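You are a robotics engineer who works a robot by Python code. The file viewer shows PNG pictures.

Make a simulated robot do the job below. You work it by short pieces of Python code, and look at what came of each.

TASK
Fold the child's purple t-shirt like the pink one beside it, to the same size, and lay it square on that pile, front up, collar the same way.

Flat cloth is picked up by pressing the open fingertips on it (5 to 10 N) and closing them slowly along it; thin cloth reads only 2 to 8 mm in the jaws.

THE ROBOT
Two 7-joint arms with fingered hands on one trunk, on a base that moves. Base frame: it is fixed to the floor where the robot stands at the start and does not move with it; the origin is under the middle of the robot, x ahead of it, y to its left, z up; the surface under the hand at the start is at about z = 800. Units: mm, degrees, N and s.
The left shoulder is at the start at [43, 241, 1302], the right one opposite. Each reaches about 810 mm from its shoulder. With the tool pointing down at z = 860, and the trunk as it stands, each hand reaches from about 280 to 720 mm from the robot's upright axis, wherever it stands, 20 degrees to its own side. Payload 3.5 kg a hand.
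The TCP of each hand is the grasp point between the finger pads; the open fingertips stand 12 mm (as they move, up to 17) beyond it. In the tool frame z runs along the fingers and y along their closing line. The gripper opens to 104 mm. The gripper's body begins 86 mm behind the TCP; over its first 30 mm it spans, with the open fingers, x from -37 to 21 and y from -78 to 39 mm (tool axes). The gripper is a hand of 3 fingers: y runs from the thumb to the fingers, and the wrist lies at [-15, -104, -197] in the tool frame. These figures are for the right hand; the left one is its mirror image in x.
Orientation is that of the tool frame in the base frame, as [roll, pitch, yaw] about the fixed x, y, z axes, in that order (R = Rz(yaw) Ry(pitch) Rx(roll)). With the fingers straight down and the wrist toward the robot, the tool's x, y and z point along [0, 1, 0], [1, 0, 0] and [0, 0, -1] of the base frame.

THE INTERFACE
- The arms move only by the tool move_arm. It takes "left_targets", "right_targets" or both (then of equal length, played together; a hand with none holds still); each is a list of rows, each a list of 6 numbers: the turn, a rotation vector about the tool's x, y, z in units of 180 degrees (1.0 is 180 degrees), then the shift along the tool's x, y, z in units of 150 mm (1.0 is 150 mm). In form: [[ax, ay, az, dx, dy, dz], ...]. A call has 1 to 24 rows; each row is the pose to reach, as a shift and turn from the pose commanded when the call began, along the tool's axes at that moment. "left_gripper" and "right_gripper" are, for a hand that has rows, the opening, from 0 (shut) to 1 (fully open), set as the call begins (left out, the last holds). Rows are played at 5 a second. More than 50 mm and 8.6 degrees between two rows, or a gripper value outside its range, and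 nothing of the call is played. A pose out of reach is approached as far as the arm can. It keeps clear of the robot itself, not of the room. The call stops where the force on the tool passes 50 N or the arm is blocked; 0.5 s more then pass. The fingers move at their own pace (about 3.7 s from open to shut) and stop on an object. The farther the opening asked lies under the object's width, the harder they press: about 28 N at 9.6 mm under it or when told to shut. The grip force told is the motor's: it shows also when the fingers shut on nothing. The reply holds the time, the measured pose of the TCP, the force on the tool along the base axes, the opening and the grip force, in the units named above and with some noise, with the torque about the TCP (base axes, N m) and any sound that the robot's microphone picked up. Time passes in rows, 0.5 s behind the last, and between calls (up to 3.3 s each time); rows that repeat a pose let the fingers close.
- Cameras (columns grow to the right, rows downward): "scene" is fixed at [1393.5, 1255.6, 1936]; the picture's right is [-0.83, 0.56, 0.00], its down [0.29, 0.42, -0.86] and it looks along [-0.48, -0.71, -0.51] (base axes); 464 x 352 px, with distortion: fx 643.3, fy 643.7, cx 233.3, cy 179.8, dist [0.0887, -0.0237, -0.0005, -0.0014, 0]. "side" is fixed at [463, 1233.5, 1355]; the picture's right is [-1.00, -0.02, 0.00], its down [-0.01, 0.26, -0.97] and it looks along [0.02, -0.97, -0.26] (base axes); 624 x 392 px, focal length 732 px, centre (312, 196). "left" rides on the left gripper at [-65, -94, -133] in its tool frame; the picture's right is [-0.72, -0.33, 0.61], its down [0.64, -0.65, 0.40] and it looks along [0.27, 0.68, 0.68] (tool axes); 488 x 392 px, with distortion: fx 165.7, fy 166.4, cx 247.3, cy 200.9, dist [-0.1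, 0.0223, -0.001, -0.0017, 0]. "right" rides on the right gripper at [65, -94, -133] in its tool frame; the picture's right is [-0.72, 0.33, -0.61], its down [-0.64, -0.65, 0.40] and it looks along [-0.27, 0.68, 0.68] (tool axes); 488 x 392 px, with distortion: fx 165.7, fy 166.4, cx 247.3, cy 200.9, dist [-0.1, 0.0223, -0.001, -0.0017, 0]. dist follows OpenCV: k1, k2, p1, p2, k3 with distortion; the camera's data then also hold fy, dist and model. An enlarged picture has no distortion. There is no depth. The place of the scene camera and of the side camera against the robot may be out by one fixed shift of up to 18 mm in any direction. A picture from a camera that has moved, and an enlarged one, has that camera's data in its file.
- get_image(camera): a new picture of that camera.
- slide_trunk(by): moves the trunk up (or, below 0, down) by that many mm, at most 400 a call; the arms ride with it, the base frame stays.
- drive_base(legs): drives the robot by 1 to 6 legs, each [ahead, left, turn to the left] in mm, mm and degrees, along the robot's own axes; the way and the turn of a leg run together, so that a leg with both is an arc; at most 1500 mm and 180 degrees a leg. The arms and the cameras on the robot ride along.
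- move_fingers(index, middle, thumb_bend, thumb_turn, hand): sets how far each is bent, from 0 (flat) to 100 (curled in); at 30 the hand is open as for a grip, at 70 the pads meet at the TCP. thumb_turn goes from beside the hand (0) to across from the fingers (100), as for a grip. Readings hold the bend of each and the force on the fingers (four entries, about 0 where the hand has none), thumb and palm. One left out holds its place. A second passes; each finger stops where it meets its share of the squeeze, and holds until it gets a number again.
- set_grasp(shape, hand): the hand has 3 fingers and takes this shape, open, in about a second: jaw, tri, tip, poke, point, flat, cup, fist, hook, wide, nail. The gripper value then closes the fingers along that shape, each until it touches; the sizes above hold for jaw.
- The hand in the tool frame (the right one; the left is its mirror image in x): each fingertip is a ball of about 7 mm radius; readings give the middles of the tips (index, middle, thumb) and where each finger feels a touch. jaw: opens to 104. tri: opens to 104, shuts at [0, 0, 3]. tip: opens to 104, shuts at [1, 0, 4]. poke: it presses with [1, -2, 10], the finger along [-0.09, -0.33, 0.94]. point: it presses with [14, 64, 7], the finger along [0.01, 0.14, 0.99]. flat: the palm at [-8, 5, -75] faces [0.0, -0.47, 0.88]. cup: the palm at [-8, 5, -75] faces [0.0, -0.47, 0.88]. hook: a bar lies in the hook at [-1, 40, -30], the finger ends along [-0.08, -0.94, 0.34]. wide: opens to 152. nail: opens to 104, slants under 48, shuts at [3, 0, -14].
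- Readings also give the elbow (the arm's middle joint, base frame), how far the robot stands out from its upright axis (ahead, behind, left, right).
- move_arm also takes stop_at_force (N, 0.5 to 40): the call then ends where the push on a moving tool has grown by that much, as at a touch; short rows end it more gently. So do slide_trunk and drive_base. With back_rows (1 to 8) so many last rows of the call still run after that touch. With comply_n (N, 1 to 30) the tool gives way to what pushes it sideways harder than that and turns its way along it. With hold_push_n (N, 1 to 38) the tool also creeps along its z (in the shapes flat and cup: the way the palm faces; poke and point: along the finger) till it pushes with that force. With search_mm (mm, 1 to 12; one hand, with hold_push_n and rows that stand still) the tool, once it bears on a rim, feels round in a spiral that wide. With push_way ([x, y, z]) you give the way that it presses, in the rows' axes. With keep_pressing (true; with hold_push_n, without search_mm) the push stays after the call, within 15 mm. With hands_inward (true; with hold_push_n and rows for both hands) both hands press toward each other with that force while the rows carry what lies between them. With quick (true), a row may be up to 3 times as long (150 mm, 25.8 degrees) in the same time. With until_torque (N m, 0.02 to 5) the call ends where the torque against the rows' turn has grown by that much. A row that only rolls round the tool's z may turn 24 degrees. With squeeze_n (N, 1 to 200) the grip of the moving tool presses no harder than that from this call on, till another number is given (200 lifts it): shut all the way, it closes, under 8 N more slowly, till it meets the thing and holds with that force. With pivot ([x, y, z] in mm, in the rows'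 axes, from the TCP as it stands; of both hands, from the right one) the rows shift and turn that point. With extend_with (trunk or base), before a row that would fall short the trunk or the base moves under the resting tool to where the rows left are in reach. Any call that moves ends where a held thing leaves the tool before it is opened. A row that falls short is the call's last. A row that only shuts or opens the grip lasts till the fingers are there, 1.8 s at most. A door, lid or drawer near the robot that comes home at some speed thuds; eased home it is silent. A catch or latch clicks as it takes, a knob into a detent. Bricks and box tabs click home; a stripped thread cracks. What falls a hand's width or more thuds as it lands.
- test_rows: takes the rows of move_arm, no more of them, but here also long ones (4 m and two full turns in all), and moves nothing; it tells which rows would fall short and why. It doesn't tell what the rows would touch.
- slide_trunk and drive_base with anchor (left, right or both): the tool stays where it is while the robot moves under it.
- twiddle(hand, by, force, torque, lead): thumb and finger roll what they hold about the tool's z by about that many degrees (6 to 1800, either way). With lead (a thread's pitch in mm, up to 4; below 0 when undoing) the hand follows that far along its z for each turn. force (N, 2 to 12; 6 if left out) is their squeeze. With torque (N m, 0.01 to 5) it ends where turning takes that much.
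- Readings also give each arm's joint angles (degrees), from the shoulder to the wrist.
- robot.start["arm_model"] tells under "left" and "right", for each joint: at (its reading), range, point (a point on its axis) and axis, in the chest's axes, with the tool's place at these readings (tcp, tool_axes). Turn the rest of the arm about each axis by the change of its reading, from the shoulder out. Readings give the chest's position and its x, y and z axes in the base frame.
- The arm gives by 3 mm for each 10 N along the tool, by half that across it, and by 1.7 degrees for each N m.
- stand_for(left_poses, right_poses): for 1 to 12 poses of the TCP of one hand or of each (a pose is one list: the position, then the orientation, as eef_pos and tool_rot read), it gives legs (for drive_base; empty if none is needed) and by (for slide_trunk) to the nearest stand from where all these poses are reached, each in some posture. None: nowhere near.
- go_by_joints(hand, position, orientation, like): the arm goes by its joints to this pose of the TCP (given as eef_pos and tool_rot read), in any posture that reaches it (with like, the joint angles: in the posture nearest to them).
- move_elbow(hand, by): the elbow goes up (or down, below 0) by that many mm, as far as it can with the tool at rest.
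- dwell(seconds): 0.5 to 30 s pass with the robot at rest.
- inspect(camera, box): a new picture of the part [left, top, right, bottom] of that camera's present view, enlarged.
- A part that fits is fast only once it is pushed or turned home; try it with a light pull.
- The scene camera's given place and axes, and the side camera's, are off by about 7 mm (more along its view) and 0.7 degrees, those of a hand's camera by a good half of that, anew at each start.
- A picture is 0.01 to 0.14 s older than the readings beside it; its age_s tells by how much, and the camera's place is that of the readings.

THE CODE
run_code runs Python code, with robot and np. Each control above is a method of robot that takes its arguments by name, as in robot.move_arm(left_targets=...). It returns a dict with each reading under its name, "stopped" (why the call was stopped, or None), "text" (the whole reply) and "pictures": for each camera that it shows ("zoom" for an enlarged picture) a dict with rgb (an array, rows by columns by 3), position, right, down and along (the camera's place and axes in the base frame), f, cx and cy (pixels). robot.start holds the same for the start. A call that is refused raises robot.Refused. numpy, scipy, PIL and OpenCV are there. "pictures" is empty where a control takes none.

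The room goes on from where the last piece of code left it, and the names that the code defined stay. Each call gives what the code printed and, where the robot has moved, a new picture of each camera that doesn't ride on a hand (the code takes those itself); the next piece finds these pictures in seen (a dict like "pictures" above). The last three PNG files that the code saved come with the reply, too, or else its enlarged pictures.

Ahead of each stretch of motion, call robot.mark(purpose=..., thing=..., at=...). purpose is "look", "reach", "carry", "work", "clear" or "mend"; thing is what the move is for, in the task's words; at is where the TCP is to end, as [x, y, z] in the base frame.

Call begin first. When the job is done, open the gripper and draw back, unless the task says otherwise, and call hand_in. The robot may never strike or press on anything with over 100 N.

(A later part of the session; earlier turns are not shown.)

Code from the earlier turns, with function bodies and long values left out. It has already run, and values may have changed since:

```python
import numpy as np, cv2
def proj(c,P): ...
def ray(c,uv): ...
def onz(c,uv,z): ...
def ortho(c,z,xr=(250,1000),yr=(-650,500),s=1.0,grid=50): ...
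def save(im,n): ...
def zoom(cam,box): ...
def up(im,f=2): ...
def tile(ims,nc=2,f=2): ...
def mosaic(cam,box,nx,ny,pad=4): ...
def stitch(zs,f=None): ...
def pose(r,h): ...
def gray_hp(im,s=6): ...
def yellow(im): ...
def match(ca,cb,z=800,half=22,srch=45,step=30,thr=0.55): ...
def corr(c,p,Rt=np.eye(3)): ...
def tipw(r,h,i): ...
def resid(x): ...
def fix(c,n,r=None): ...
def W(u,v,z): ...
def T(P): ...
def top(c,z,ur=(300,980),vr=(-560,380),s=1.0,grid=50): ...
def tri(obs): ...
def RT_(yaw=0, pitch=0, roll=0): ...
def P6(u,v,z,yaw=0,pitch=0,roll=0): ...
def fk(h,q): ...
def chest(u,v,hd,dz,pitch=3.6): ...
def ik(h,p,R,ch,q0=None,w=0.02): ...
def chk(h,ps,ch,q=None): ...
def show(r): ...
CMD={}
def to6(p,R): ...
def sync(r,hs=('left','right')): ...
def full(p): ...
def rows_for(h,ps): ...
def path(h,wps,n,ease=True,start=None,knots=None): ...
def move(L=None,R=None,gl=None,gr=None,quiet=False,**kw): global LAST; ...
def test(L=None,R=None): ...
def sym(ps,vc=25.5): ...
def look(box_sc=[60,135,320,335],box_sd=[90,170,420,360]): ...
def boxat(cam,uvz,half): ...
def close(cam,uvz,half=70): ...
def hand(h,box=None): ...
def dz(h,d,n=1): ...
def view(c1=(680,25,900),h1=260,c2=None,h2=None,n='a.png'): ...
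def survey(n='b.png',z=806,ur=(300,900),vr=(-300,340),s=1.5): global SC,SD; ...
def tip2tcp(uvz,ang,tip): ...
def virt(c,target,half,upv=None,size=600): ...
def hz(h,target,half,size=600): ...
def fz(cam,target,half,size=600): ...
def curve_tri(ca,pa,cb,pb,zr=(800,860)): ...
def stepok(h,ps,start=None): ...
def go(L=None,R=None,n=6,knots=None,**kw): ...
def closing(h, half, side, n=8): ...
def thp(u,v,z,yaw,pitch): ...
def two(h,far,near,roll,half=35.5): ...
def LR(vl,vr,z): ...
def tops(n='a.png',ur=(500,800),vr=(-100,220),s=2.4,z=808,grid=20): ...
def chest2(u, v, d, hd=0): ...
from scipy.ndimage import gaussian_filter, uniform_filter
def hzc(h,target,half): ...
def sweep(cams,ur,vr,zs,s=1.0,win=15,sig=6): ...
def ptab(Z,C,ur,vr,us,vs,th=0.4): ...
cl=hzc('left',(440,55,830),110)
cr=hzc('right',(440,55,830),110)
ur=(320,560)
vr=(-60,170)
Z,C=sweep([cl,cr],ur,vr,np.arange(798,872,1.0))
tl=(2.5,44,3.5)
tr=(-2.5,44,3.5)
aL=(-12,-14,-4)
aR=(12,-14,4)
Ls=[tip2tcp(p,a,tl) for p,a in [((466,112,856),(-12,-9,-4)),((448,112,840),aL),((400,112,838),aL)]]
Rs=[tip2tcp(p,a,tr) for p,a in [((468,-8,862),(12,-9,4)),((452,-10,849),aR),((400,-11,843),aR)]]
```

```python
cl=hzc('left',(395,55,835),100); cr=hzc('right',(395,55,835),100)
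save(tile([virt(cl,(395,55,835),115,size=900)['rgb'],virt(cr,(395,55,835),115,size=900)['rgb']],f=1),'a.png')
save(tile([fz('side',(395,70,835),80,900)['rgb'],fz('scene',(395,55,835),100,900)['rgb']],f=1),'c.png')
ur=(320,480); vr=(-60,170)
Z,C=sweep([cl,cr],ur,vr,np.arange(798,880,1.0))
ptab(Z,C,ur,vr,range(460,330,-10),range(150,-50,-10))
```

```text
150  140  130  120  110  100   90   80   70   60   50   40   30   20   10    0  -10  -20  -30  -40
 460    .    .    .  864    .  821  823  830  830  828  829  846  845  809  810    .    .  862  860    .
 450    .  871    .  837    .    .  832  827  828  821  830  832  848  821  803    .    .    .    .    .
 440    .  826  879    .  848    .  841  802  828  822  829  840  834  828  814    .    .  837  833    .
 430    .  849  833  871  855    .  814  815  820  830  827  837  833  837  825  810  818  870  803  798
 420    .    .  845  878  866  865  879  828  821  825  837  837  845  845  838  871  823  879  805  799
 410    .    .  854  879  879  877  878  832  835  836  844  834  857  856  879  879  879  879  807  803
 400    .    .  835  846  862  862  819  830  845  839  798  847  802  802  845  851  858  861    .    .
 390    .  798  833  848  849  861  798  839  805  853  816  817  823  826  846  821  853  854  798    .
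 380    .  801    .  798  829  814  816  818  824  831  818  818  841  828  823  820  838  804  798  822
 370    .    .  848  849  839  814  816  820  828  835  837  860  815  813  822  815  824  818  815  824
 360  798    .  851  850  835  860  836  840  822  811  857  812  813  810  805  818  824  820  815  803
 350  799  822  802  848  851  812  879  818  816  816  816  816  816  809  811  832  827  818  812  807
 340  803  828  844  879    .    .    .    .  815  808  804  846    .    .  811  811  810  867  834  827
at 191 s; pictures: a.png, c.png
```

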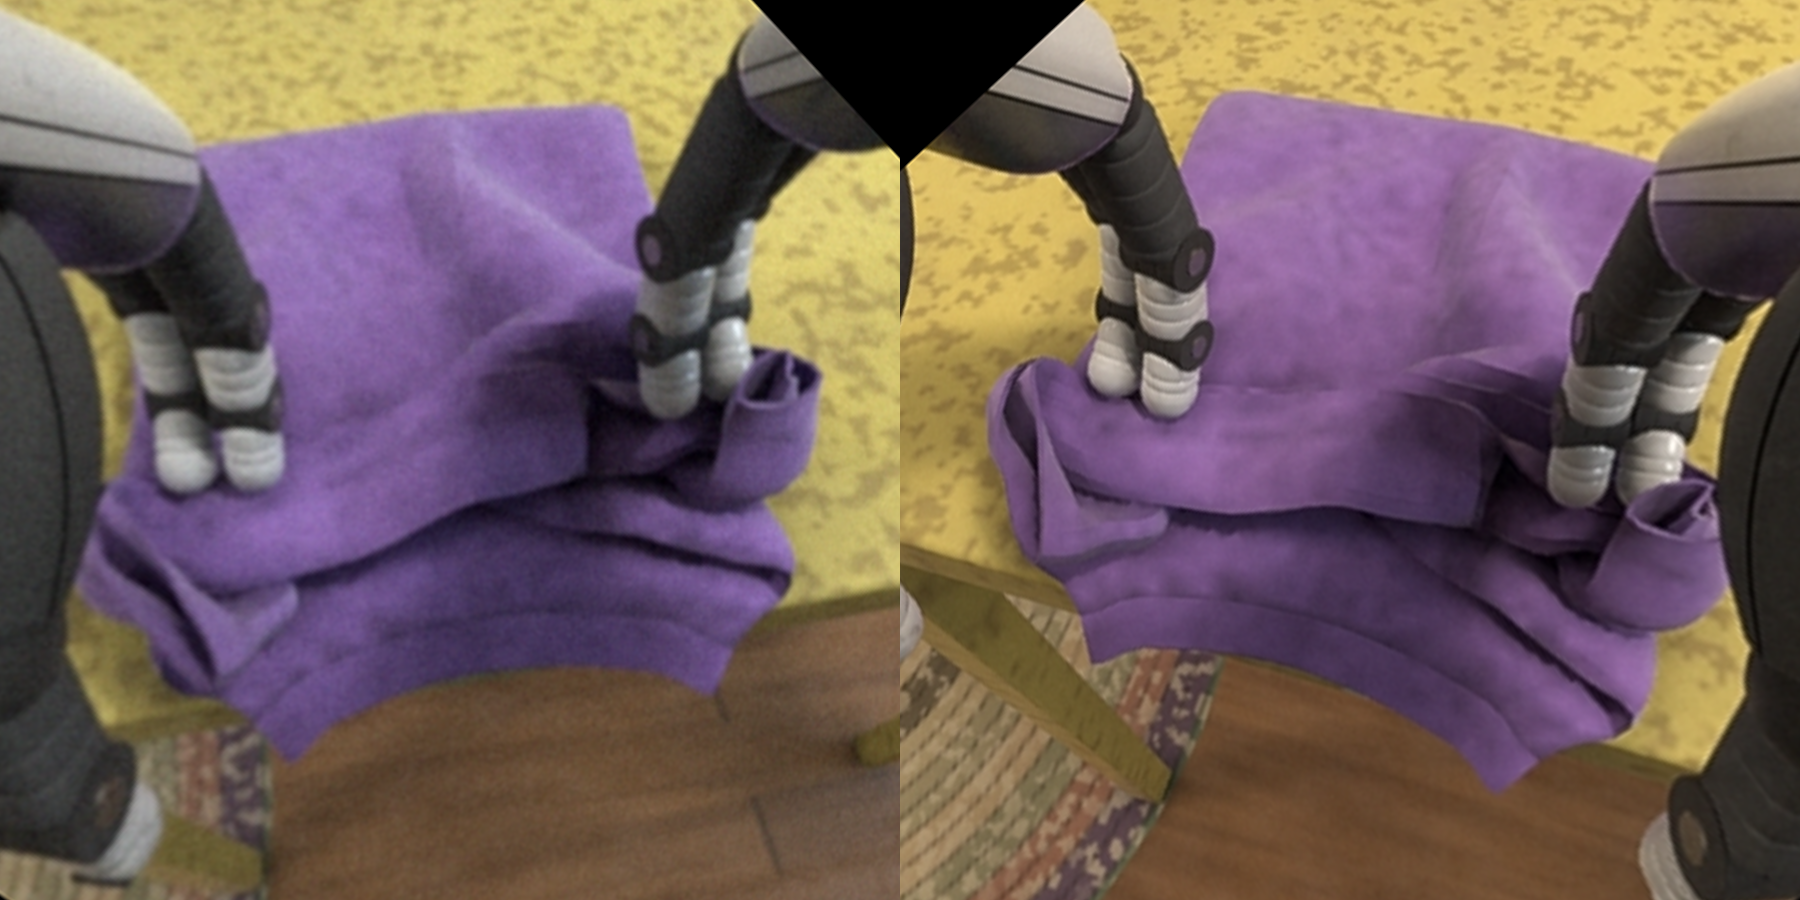

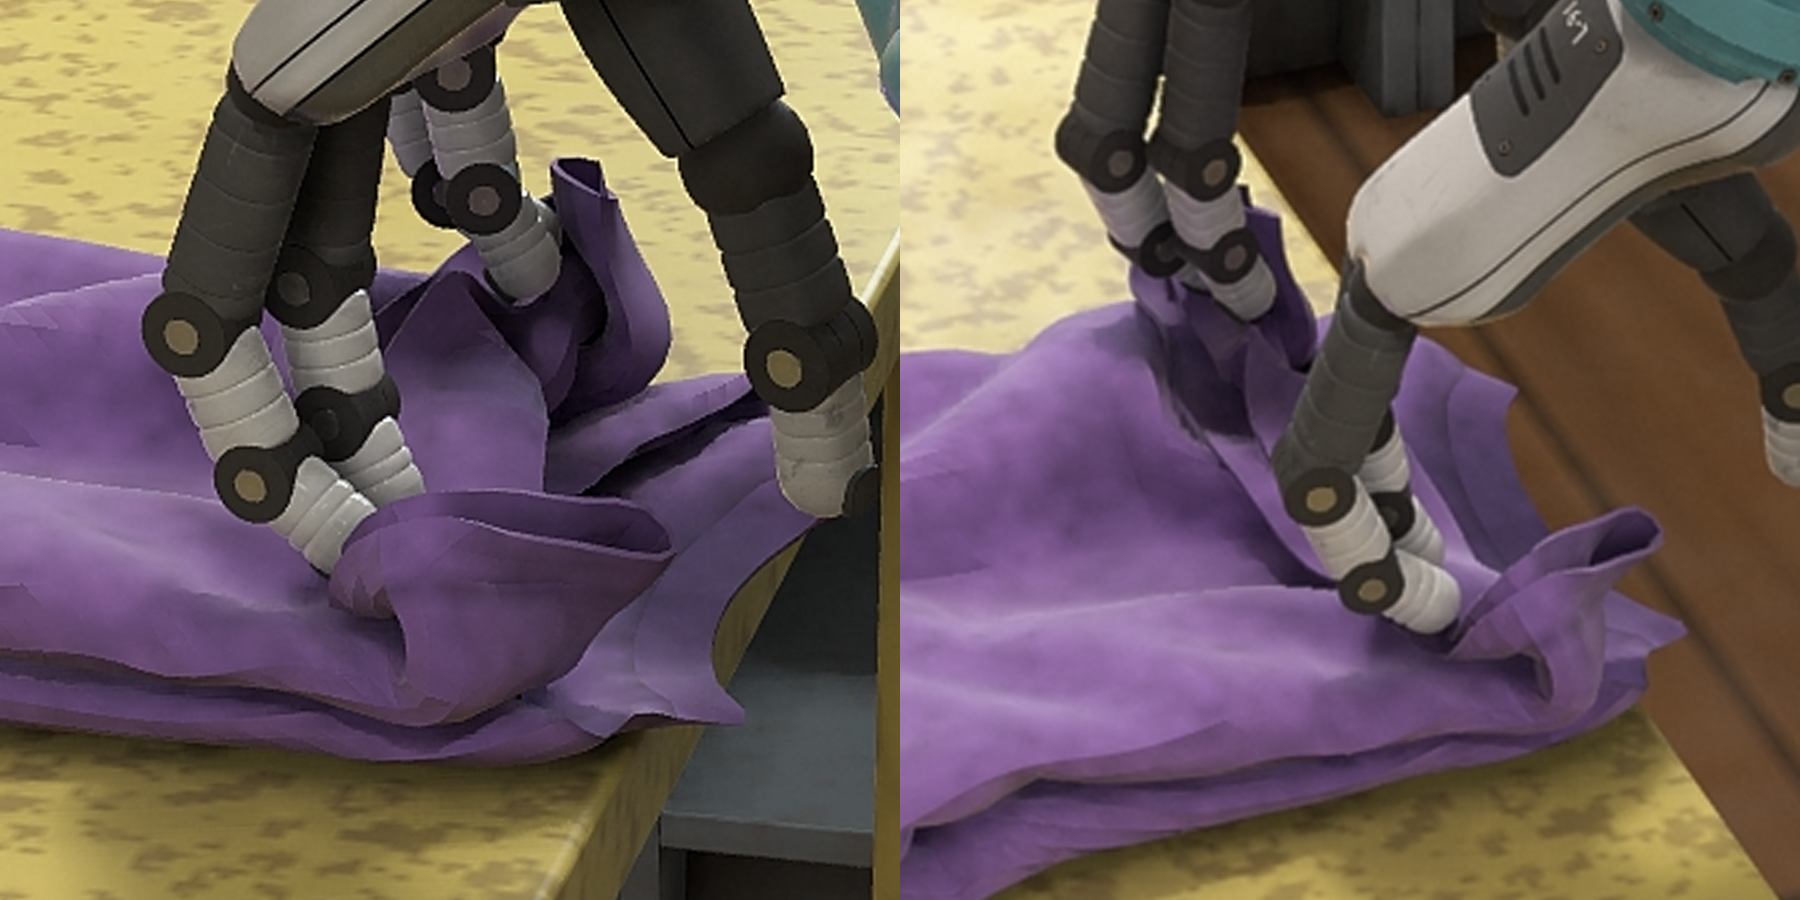

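```python
Ls=[tip2tcp(p,aL,tl) for p in [(385,113,833),(365,114,830),(338,114,827)]]
Rs=[tip2tcp(p,aR,tr) for p in [(391,-13,835),(366,-15,831),(338,-15,828)]]
robot.mark(purpose='work',thing="turn the curled hem flat",at=W(*Ls[-1][:3]).tolist())
r=go(Ls,Rs,n=8,knots=[0,0.25,0.6,1])
cl=hzc('left',(385,55,825),110); cr=hzc('right',(385,55,825),110)
save(tile([virt(cl,(385,55,825),125,size=900)['rgb'],virt(cr,(385,55,825),125,size=900)['rgb']],f=1),'b.png')
save(tile([fz('side',(410,55,830),150,900)['rgb'],fz('scene',(410,55,830),150,900)['rgb']],f=1),'c.png')
tops('a.png',ur=(280,580),vr=(-100,200),s=2.4,z=820)
```

```text
t 193.1 stopped None
left uvz [297.3 120.9 840.5] F [ 1.   0.2 -0.2] w 74.4 gf 0.1 ff [0.0, 0.0, 0.1, 0.1, 0.1, 0.0] q [ 37.  34. -57. 129.  29. -94.  57.]
    tips [[336.2, 106.2, 827.1], [339.0, 123.1, 825.5], [254.0, 129.5, 847.9]] elbow [145. 408. 980.]
right uvz [297.1 -21.7 842.2] F [-1.5 -0.4  0.5] w 71.9 gf 0.0 ff [0.0, 0.1, 0.0, 0.0, 0.0, 0.0] q [  38.   21.  -60.  123.   22. -101.   59.]
    tips [[335.5, -7.0, 828.5], [339.5, -23.5, 827.3], [254.3, -30.9, 849.8]] elbow [ 168. -310.  959.]
base [-59.6  17.5] 0.3 chest [ -15.7   15.7 1203.3] pitch 7.4 [-297.0, 457.0]
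NOTE ["left joints allow a turn about the tool's z of: [230.0, -30.0]", "right joints allow a turn about the tool's z of: [20.0, -230.0]"]
at 193 s; pictures: scene, side, b.png, c.png, a.png
```

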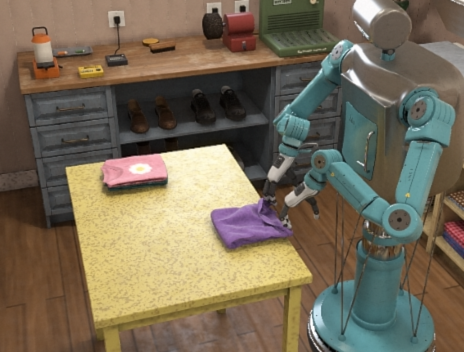

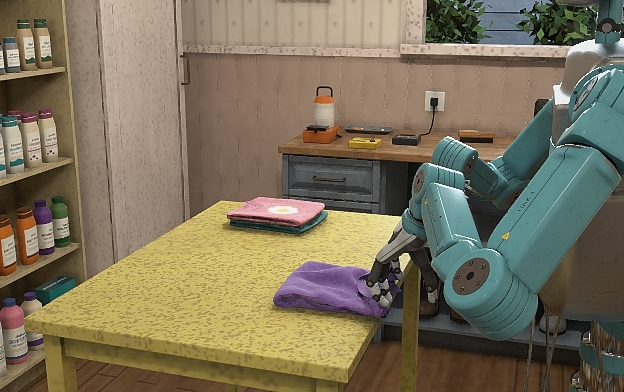

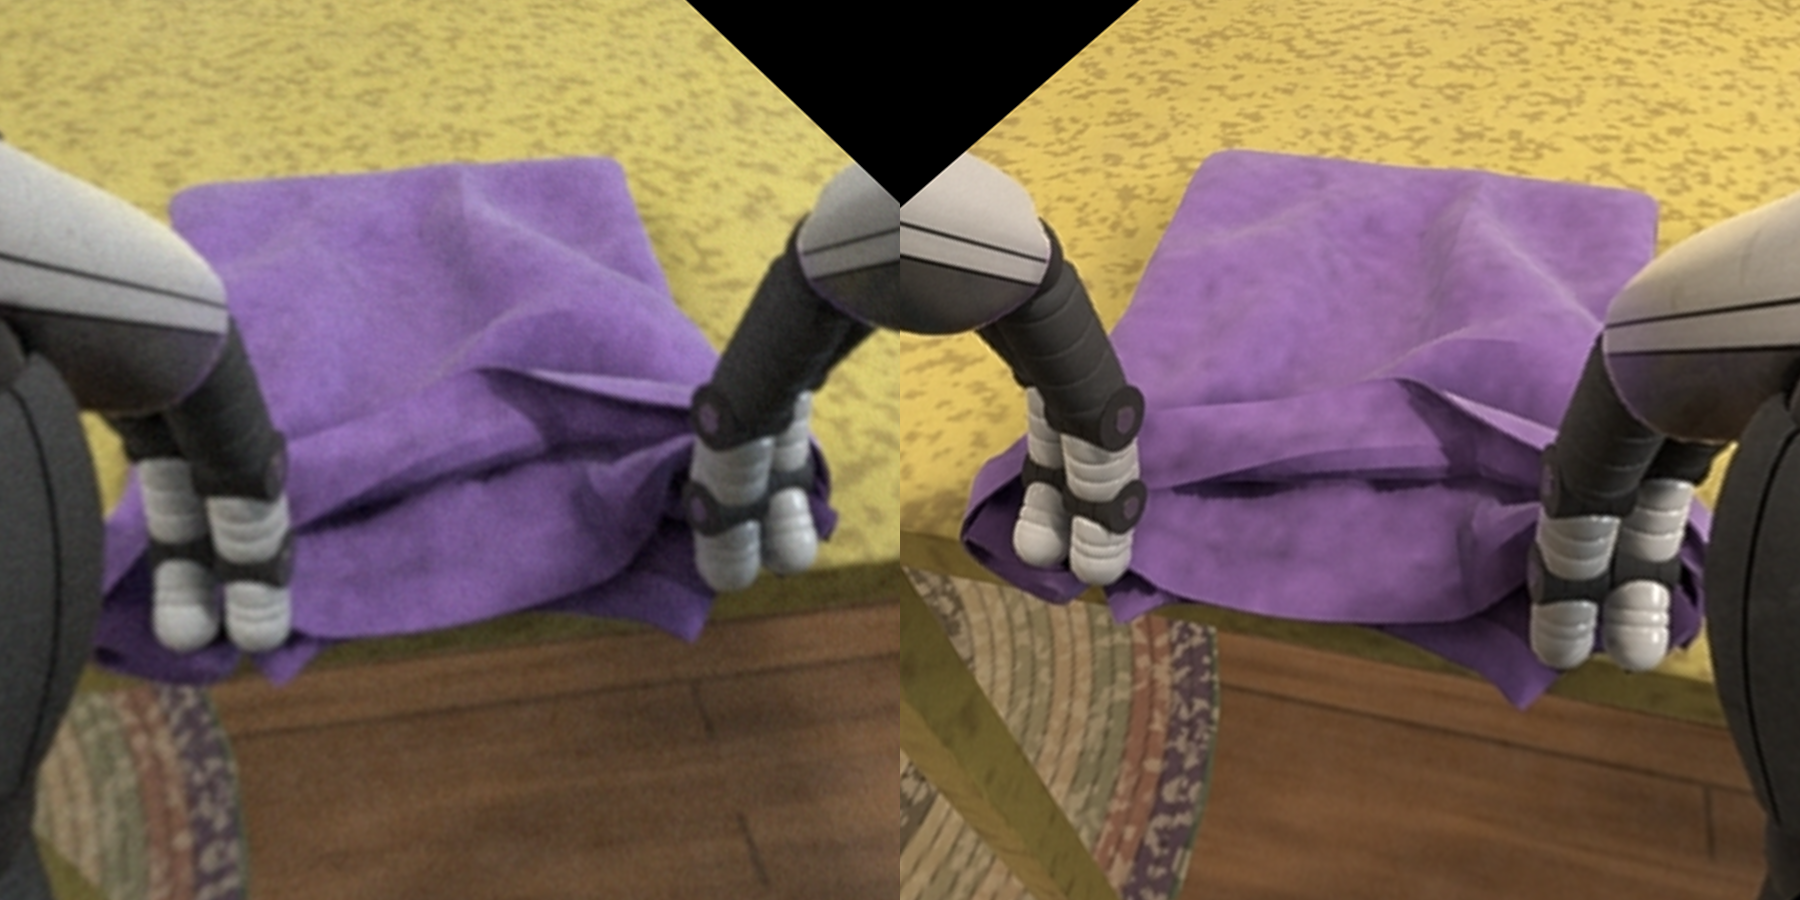

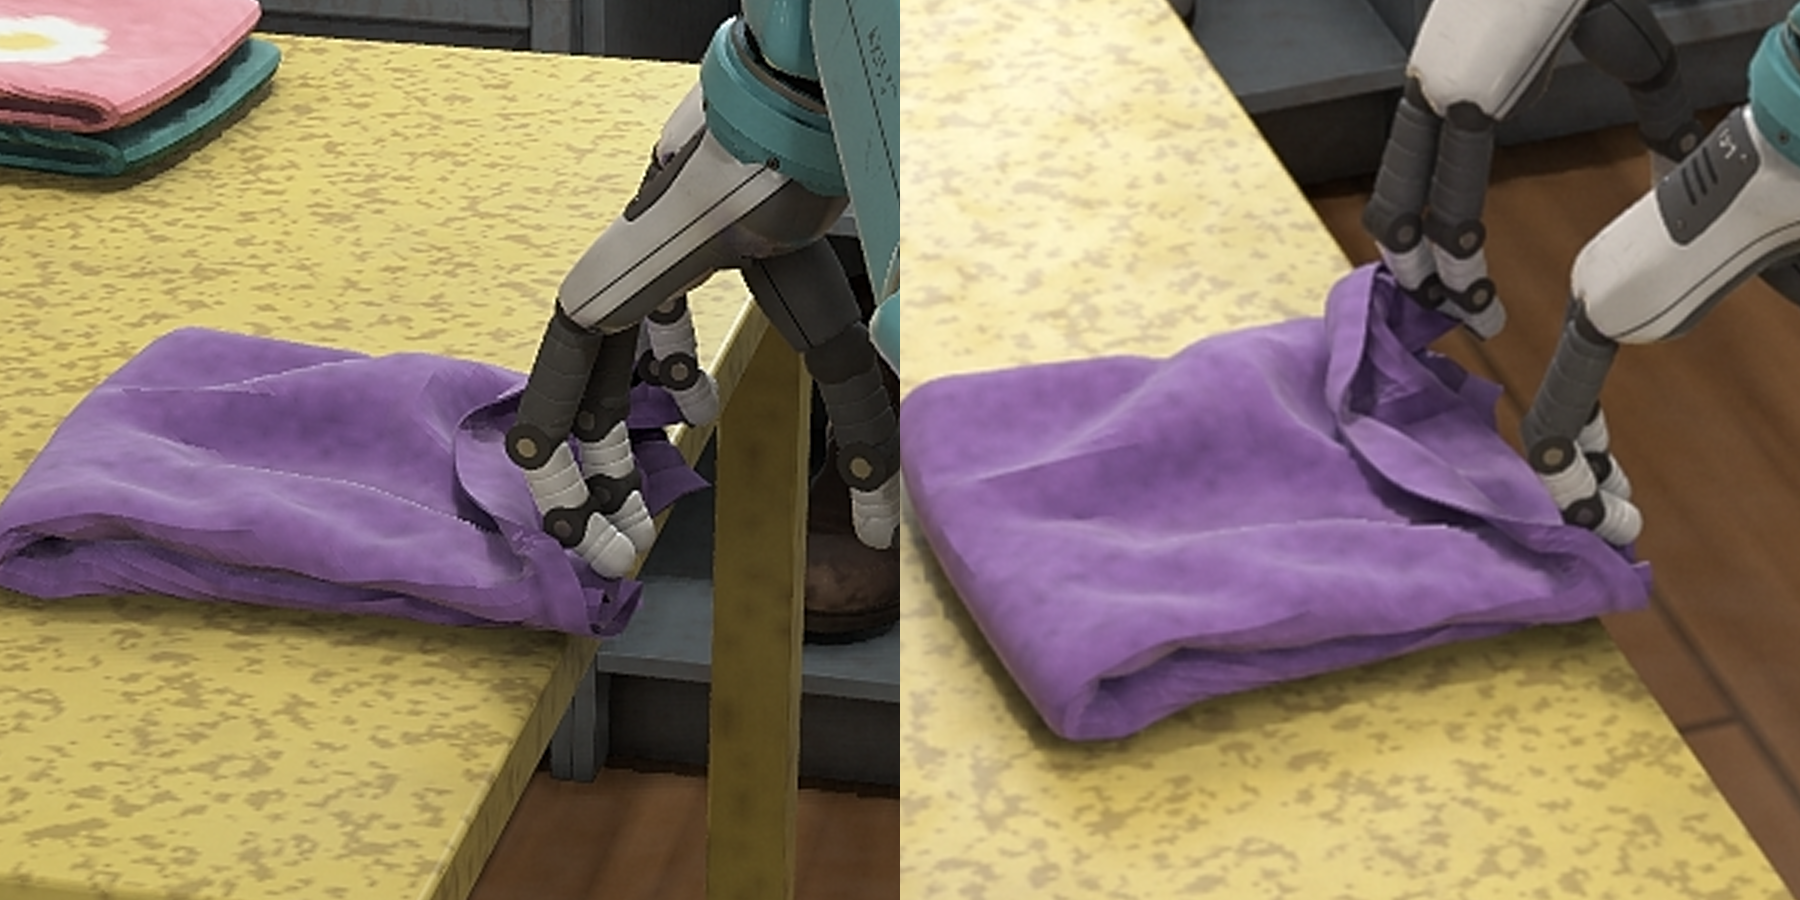

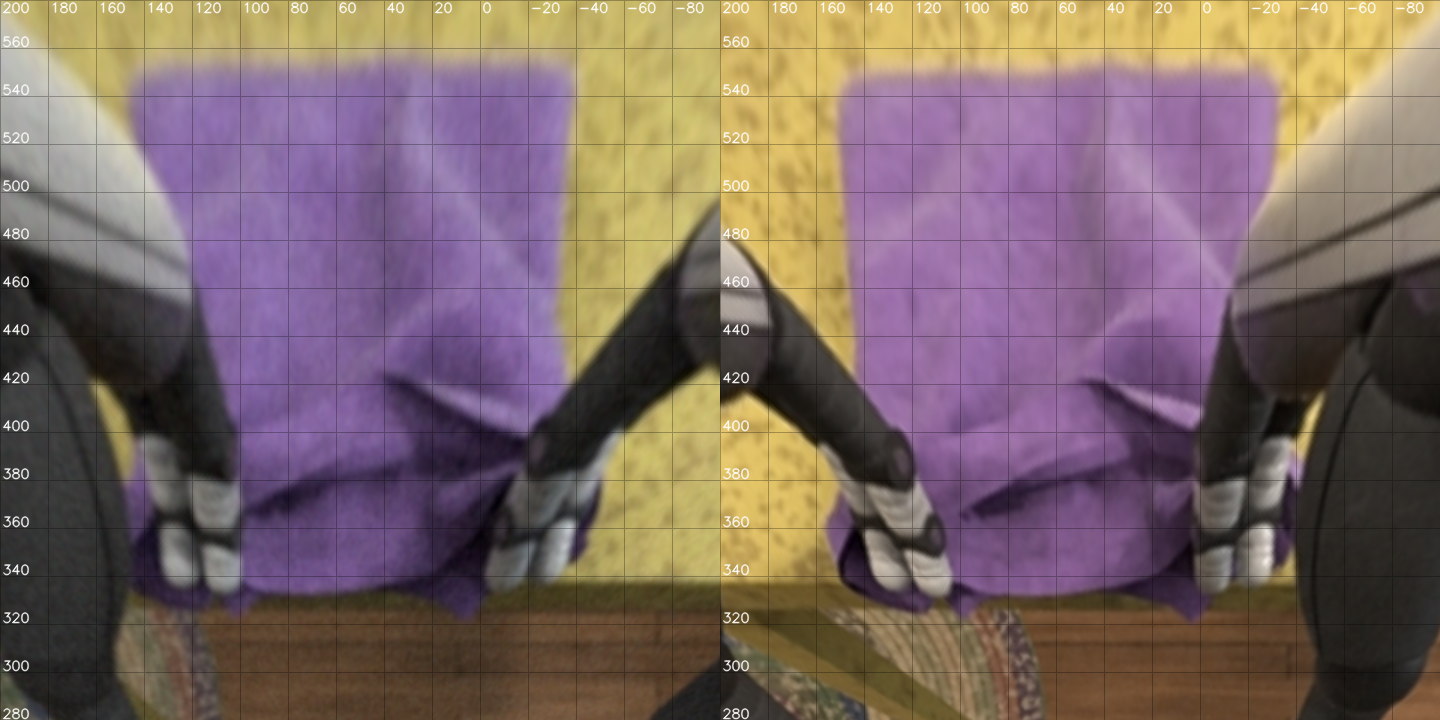

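```python
bL=(-22,-16,-8); bR=(22,-16,8)
Ls=[tip2tcp(p,a,tl) for p,a in [((336,113,852),aL),((385,105,882),(-16,-14,-6)),((452,97,866),bL),((464,96,829),bL)]]
Rs=[tip2tcp(p,a,tr) for p,a in [((335,-14,853),aR),((385,-5,886),(16,-14,6)),((452,8,870),bR),((464,10,831),bR)]]
test(Ls,Rs)
print(np.round(Ls[-1]),np.round(Rs[-1]))
```

```text
every row is in reach
left fingertips at the last pose, as now bent (base frame): [[467.0, -46.0, 830.0], [477.0, -32.0, 827.0], [404.0, 11.0, 854.0]]
right fingertips at the last pose, as now bent (base frame): [[446.0, -114.0, 832.0], [448.0, -131.0, 829.0], [364.0, -128.0, 856.0]]
[425. 110. 845. -22. -16.  -8.] [425.  -4. 847.  22. -16.   8.]
at 193 s; pictures: scene, side
```

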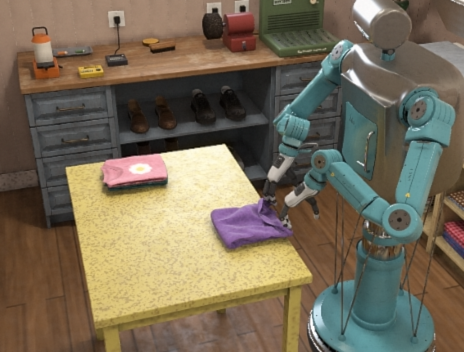

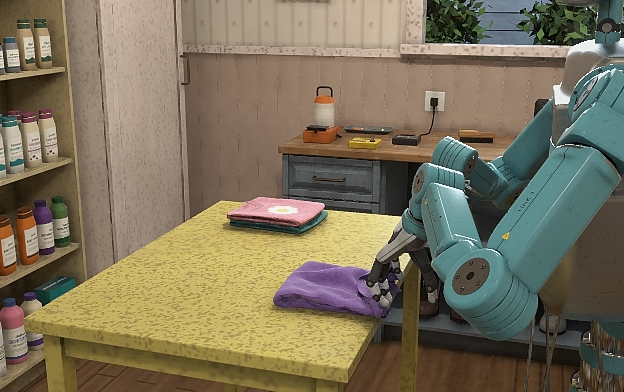

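```python
robot.mark(purpose='reach',thing="middle of the folded purple t-shirt",at=W(*Ls[-1][:3]).tolist())
Lh=Ls[:2]+[tip2tcp((460,97,862),bL,tl)]; Rh=Rs[:2]+[tip2tcp((460,9,866),bR,tr)]
r=go(Lh,Rh,n=8)
cl=hzc('left',(410,55,825),110); cr=hzc('right',(410,55,825),110)
save(tile([virt(cl,(410,55,825),125,size=900)['rgb'],virt(cr,(410,55,825),125,size=900)['rgb']],f=1),'b.png')
save(tile([fz('side',(410,55,830),150,900)['rgb'],fz('scene',(410,55,830),150,900)['rgb']],f=1),'c.png')
tops('a.png',ur=(280,580),vr=(-100,200),s=2.4,z=820)
ur=(320,500); vr=(-60,170)
Z,C=sweep([cl,cr],ur,vr,np.arange(798,865,1.0))
ptab(Z,C,ur,vr,range(480,330,-10),range(150,-50,-10))
```

```text
t 195.3 stopped None
left uvz [421.7 110.7 877.4] F [ 0.3 -0.2  0.4] w 74.4 gf 0.0 ff [0.0, 0.0, 0.0, 0.0, 0.0, 0.0] q [ 53.  26. -51. 100.  47. -87.  34.]
    tips [[456.8, 89.1, 863.0], [462.3, 105.2, 860.3], [380.9, 126.7, 886.3]] elbow [ 215.  370. 1018.]
right uvz [421.6  -4.7 881.7] F [-1.8  0.4  0.6] w 71.9 gf 0.0 ff [0.1, 0.1, 0.1, 0.1, 0.0, 0.1] q [ 53.  14. -50.  95.  39. -92.  37.]
    tips [[456.4, 16.4, 866.9], [462.8, 0.8, 864.5], [381.2, -20.7, 890.9]] elbow [ 233. -272. 1005.]
base [-59.6  17.5] 0.3 chest [ -15.8   15.7 1203.7] pitch 7.4 [-297.0, 457.0]
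NOTE ["left joints allow a turn about the tool's z of: [110.0, -130.0]", "right joints allow a turn about the tool's z of: [110.0, -100.0]"]
      150  140  130  120  110  100   90   80   70   60   50   40   30   20   10    0  -10  -20  -30  -40
 480  862    .    .    .  827    .    .    .  824  825  823    .    .  808  835  832  833  847    .    .
 470  864  836    .  826    .    .    .  836  838  823  824  829  828  820  813  801    .    .    .    .
 460  827  831  833  833  864  828  823  864  854  855  828  829  835  834  836  836  833    .    .  798
 450    .    .  836  832  833  833  833  825  824  822  823  807  814  848  847  844  838  831  811  801
 440  819  862  802  834  837  833  832  824  819  828  820  816  817  819  849  845  805  830    .    .
 430  798  798  806  828  831  831  831  822  822  817  822  833  844  819  844  843  814  805  815    .
 420    .    .    .  829  831  832  828  824    .  825  828  835  838  834  843  844  842  836  827    .
 410    .    .  860  828  830  832  833  820  823  829  833  838    .  857  836  864  838  820    .    .
 400  864    .    .  833  835  823  824  823  829  833  834  847  846  844  849  843  840  849    .    .
 390    .  818    .  831  834  827  831  834    .    .  812  811  820  847  851  847  843  851    .    .
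 380    .    .    .  832  836  832    .  804  809  813  816  815    .  818  816  855  851    .    .    .
 370    .  828  835  837  824  825  819  814  819  817    .  815  810  818  809  823  821  851    .  798
 360    .  831  837  818  822  821  819  814  816  817    .    .  812  816  816  820  823  832  844  798
 350  828  828  835  815  815  817  816  812  812  812  801  810  798  798  811  815    .  833  837    .
 340  826  827    .    .  798  798  832  798  811  798  798  798  799  801  811  813    .    .    .    .
at 195 s; pictures: scene, side, b.png, c.png, a.png
```

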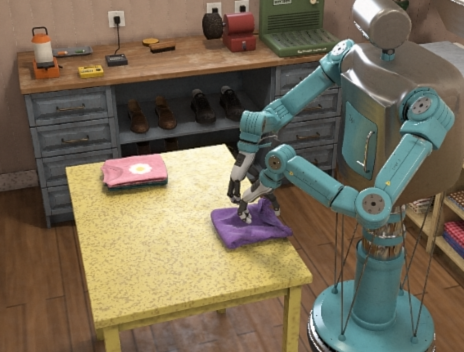

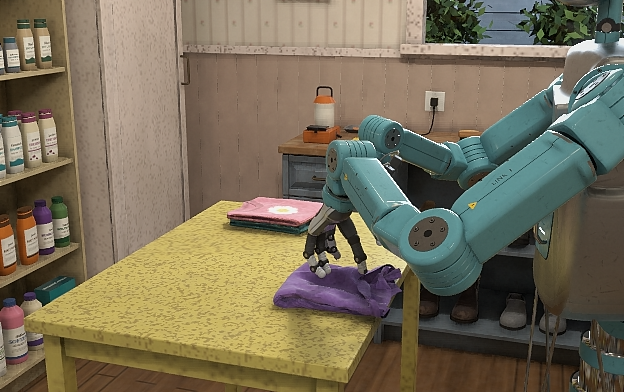

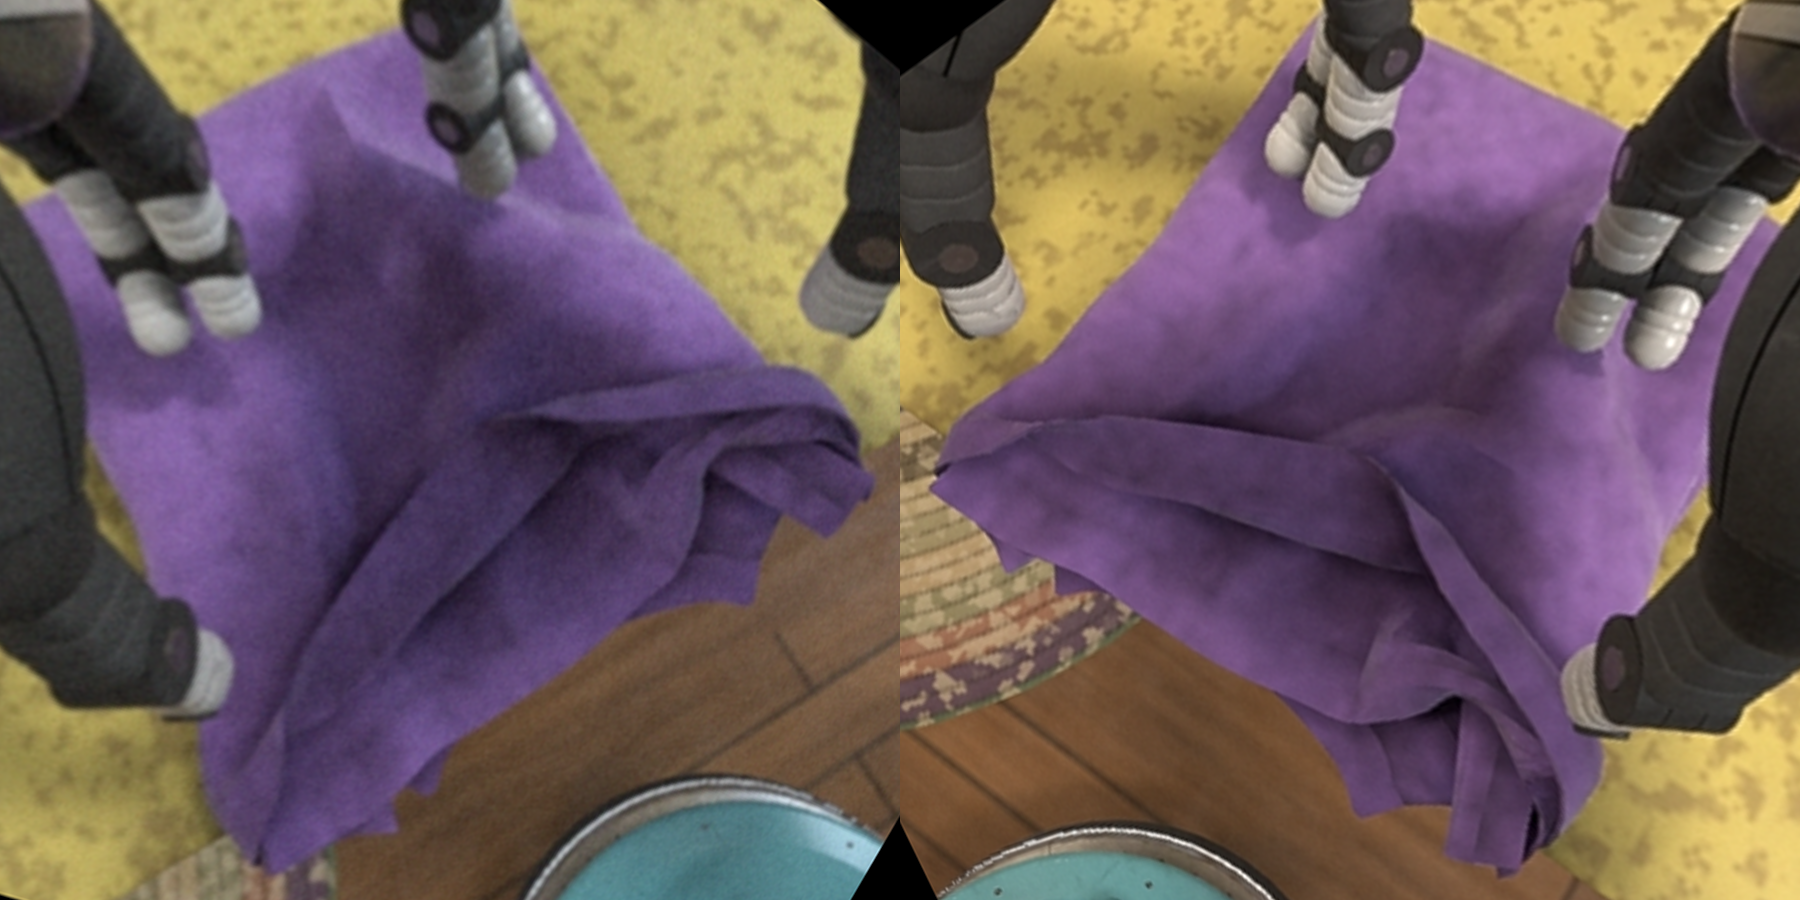

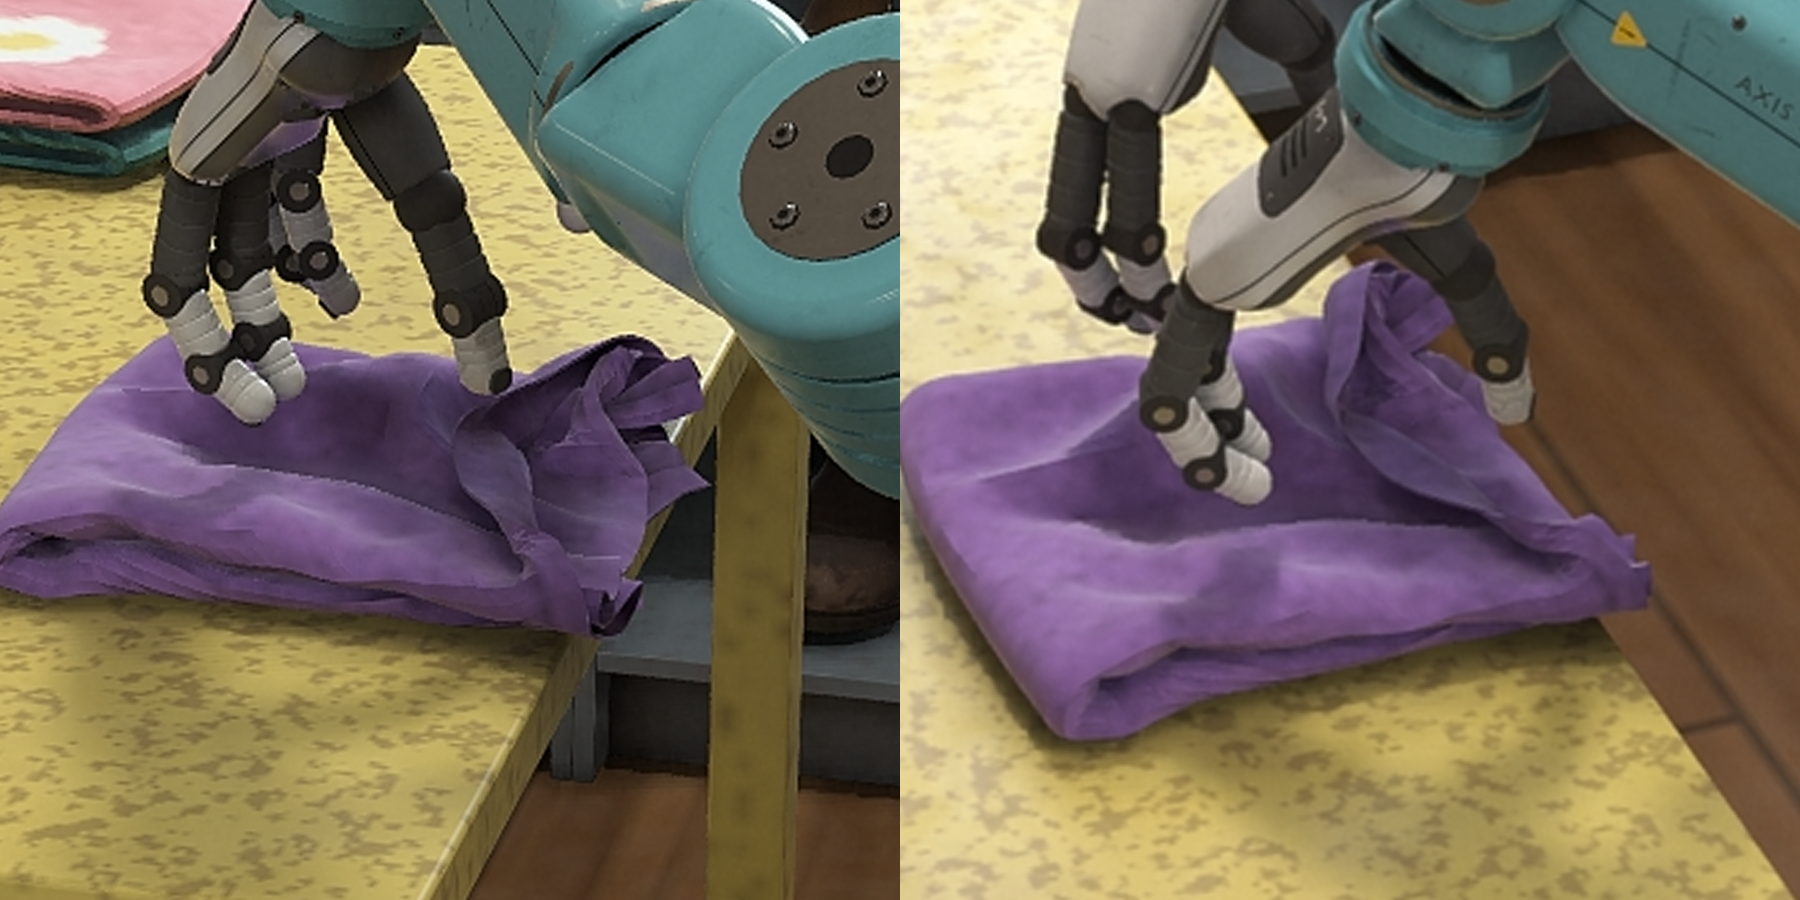

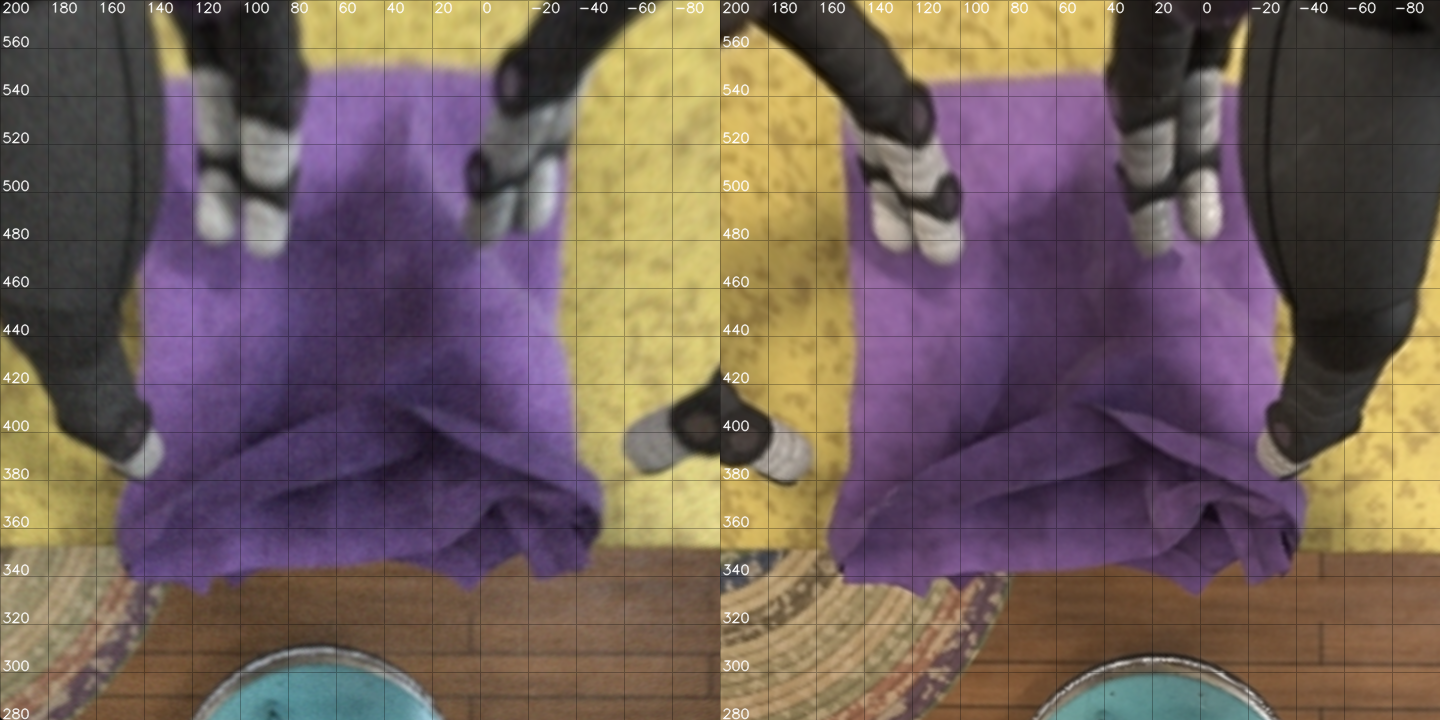

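```python
Ls=[tip2tcp((464,84,842),bL,tl),tip2tcp((462,80,824),bL,tl)]; Rs=[tip2tcp((464,8,848),bR,tr),tip2tcp((462,8,827),bR,tr)]
r=go(Ls,Rs,n=5,quiet=True)
robot.mark(purpose='work',thing="draw the folded purple t-shirt over the table's edge",at=W(*(Ls[-1][:3]+[-35,0,0])).tolist())
def shift(h,d,n,pre=0):
    return [CMD[h].copy()]*pre+[CMD[h]+np.r_[np.array(d,float)*k/n,0,0,0] for k in range(1,n+1)]
r=move(shift('left',(-34,0,0),6,2),shift('right',(-34,0,0),6,2),hold_push_n=3)
cl=hzc('left',(385,55,825),110); cr=hzc('right',(385,55,825),110)
save(tile([virt(cl,(385,55,825),125,size=900)['rgb'],virt(cr,(385,55,825),125,size=900)['rgb']],f=1),'b.png')
save(tile([fz('side',(400,55,830),150,900)['rgb'],fz('scene',(400,55,830),150,900)['rgb']],f=1),'c.png')
tops('a.png',ur=(260,560),vr=(-100,200),s=2.4,z=820)
ur=(280,460); vr=(-60,170)
Z,C=sweep([cl,cr],ur,vr,np.arange(780,865,1.0))
ptab(Z,C,ur,vr,range(440,290,-10),range(150,-50,-10))
```

```text
NOTE ["left joints allow a turn about the tool's z of: [100.0, -40.0]", "right joints allow a turn about the tool's z of: [40.0, -90.0]"]
t 198.9 stopped None
left uvz [389.7  93.8 839.3] F [0.7 0.2 0.4] w 74.6 gf 0.1 ff [0.0, 0.0, 0.1, 0.0, 0.0, 0.0] q [ 47.  26. -54. 104.  41. -85.  38.]
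    tips [[424.9, 72.4, 825.0], [430.3, 88.5, 822.2], [348.8, 109.7, 848.2]] elbow [194. 368. 995.]
right uvz [387.9  -5.3 836.4] F [-1.2 -0.3  0.7] w 71.9 gf 0.0 ff [0.0, 0.0, 0.0, 0.1, 0.0, 0.2] q [ 46.  16. -53. 100.  34. -88.  39.]
    tips [[424.6, 16.0, 821.9], [429.2, 0.2, 819.4], [347.4, -21.3, 845.5]] elbow [ 204. -283.  979.]
base [-59.6  17.5] 0.3 chest [ -15.7   15.6 1203.7] pitch 7.4 [-297.0, 457.0]
NOTE ["left joints allow a turn about the tool's z of: [120.0, -40.0]", "right joints allow a turn about the tool's z of: [40.0, -110.0]"]
      150  140  130  120  110  100   90   80   70   60   50   40   30   20   10    0  -10  -20  -30  -40
 440    .    .    .    .  832  861  845  864  861  850  832  831  861  854  851  832    .    .    .    .
 430    .  852    .    .  861  781  833  847  848  851  832  831  828  856  837  831    .    .    .    .
 420    .  852    .  862  861  831  835  833  831  832  821  822  831  830  832  831  816  811    .    .
 410  864    .  798  797  848  846  824  834  825  829  829  830  832  830  813  791  828  819    .    .
 400  859  861    .  811  857  858  832  833  824  828  837  838  810  828  826  812  835  826  801    .
 390  857  857    .  808    .  834  824  858  826  829  825  780  827  818  845  833  834  817  803  864
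 380  828  843  864  809  829  831  818  823  823  827  827  828  828  820  852  812  780  817    .  864
 370  797  830  834    .  826  833  817  826  830  831  830  826  831  829  824  821  843    .    .  855
 360  800  831  786    .  780  808  813  809  812  812  828  834  840  839  846  838    .    .  795  828
 350  824  834  844  852  864  813  809  803  809  818  831  839  815  813  823  808  864  864  796  857
 340  828  830  812  845  859  814  812  795  809  810  811  809  814  811  815  821  821  847  864  858
 330  825  829  828  823  806  809    .    .    .    .    .  849  816  806  810    .  819  833  834    .
 320  820  823    .  815    .    .    .  850  857    .    .    .  864  842  809    .    .    .    .    .
 310    .    .    .  783    .    .    .    .    .    .    .  855  781  826    .  782    .    .    .    .
 300    .    .    .    .    .    .    .    .    .    .    .    .  864  852  846    .    .    .    .  816
at 199 s; pictures: scene, side, b.png, c.png, a.png
```

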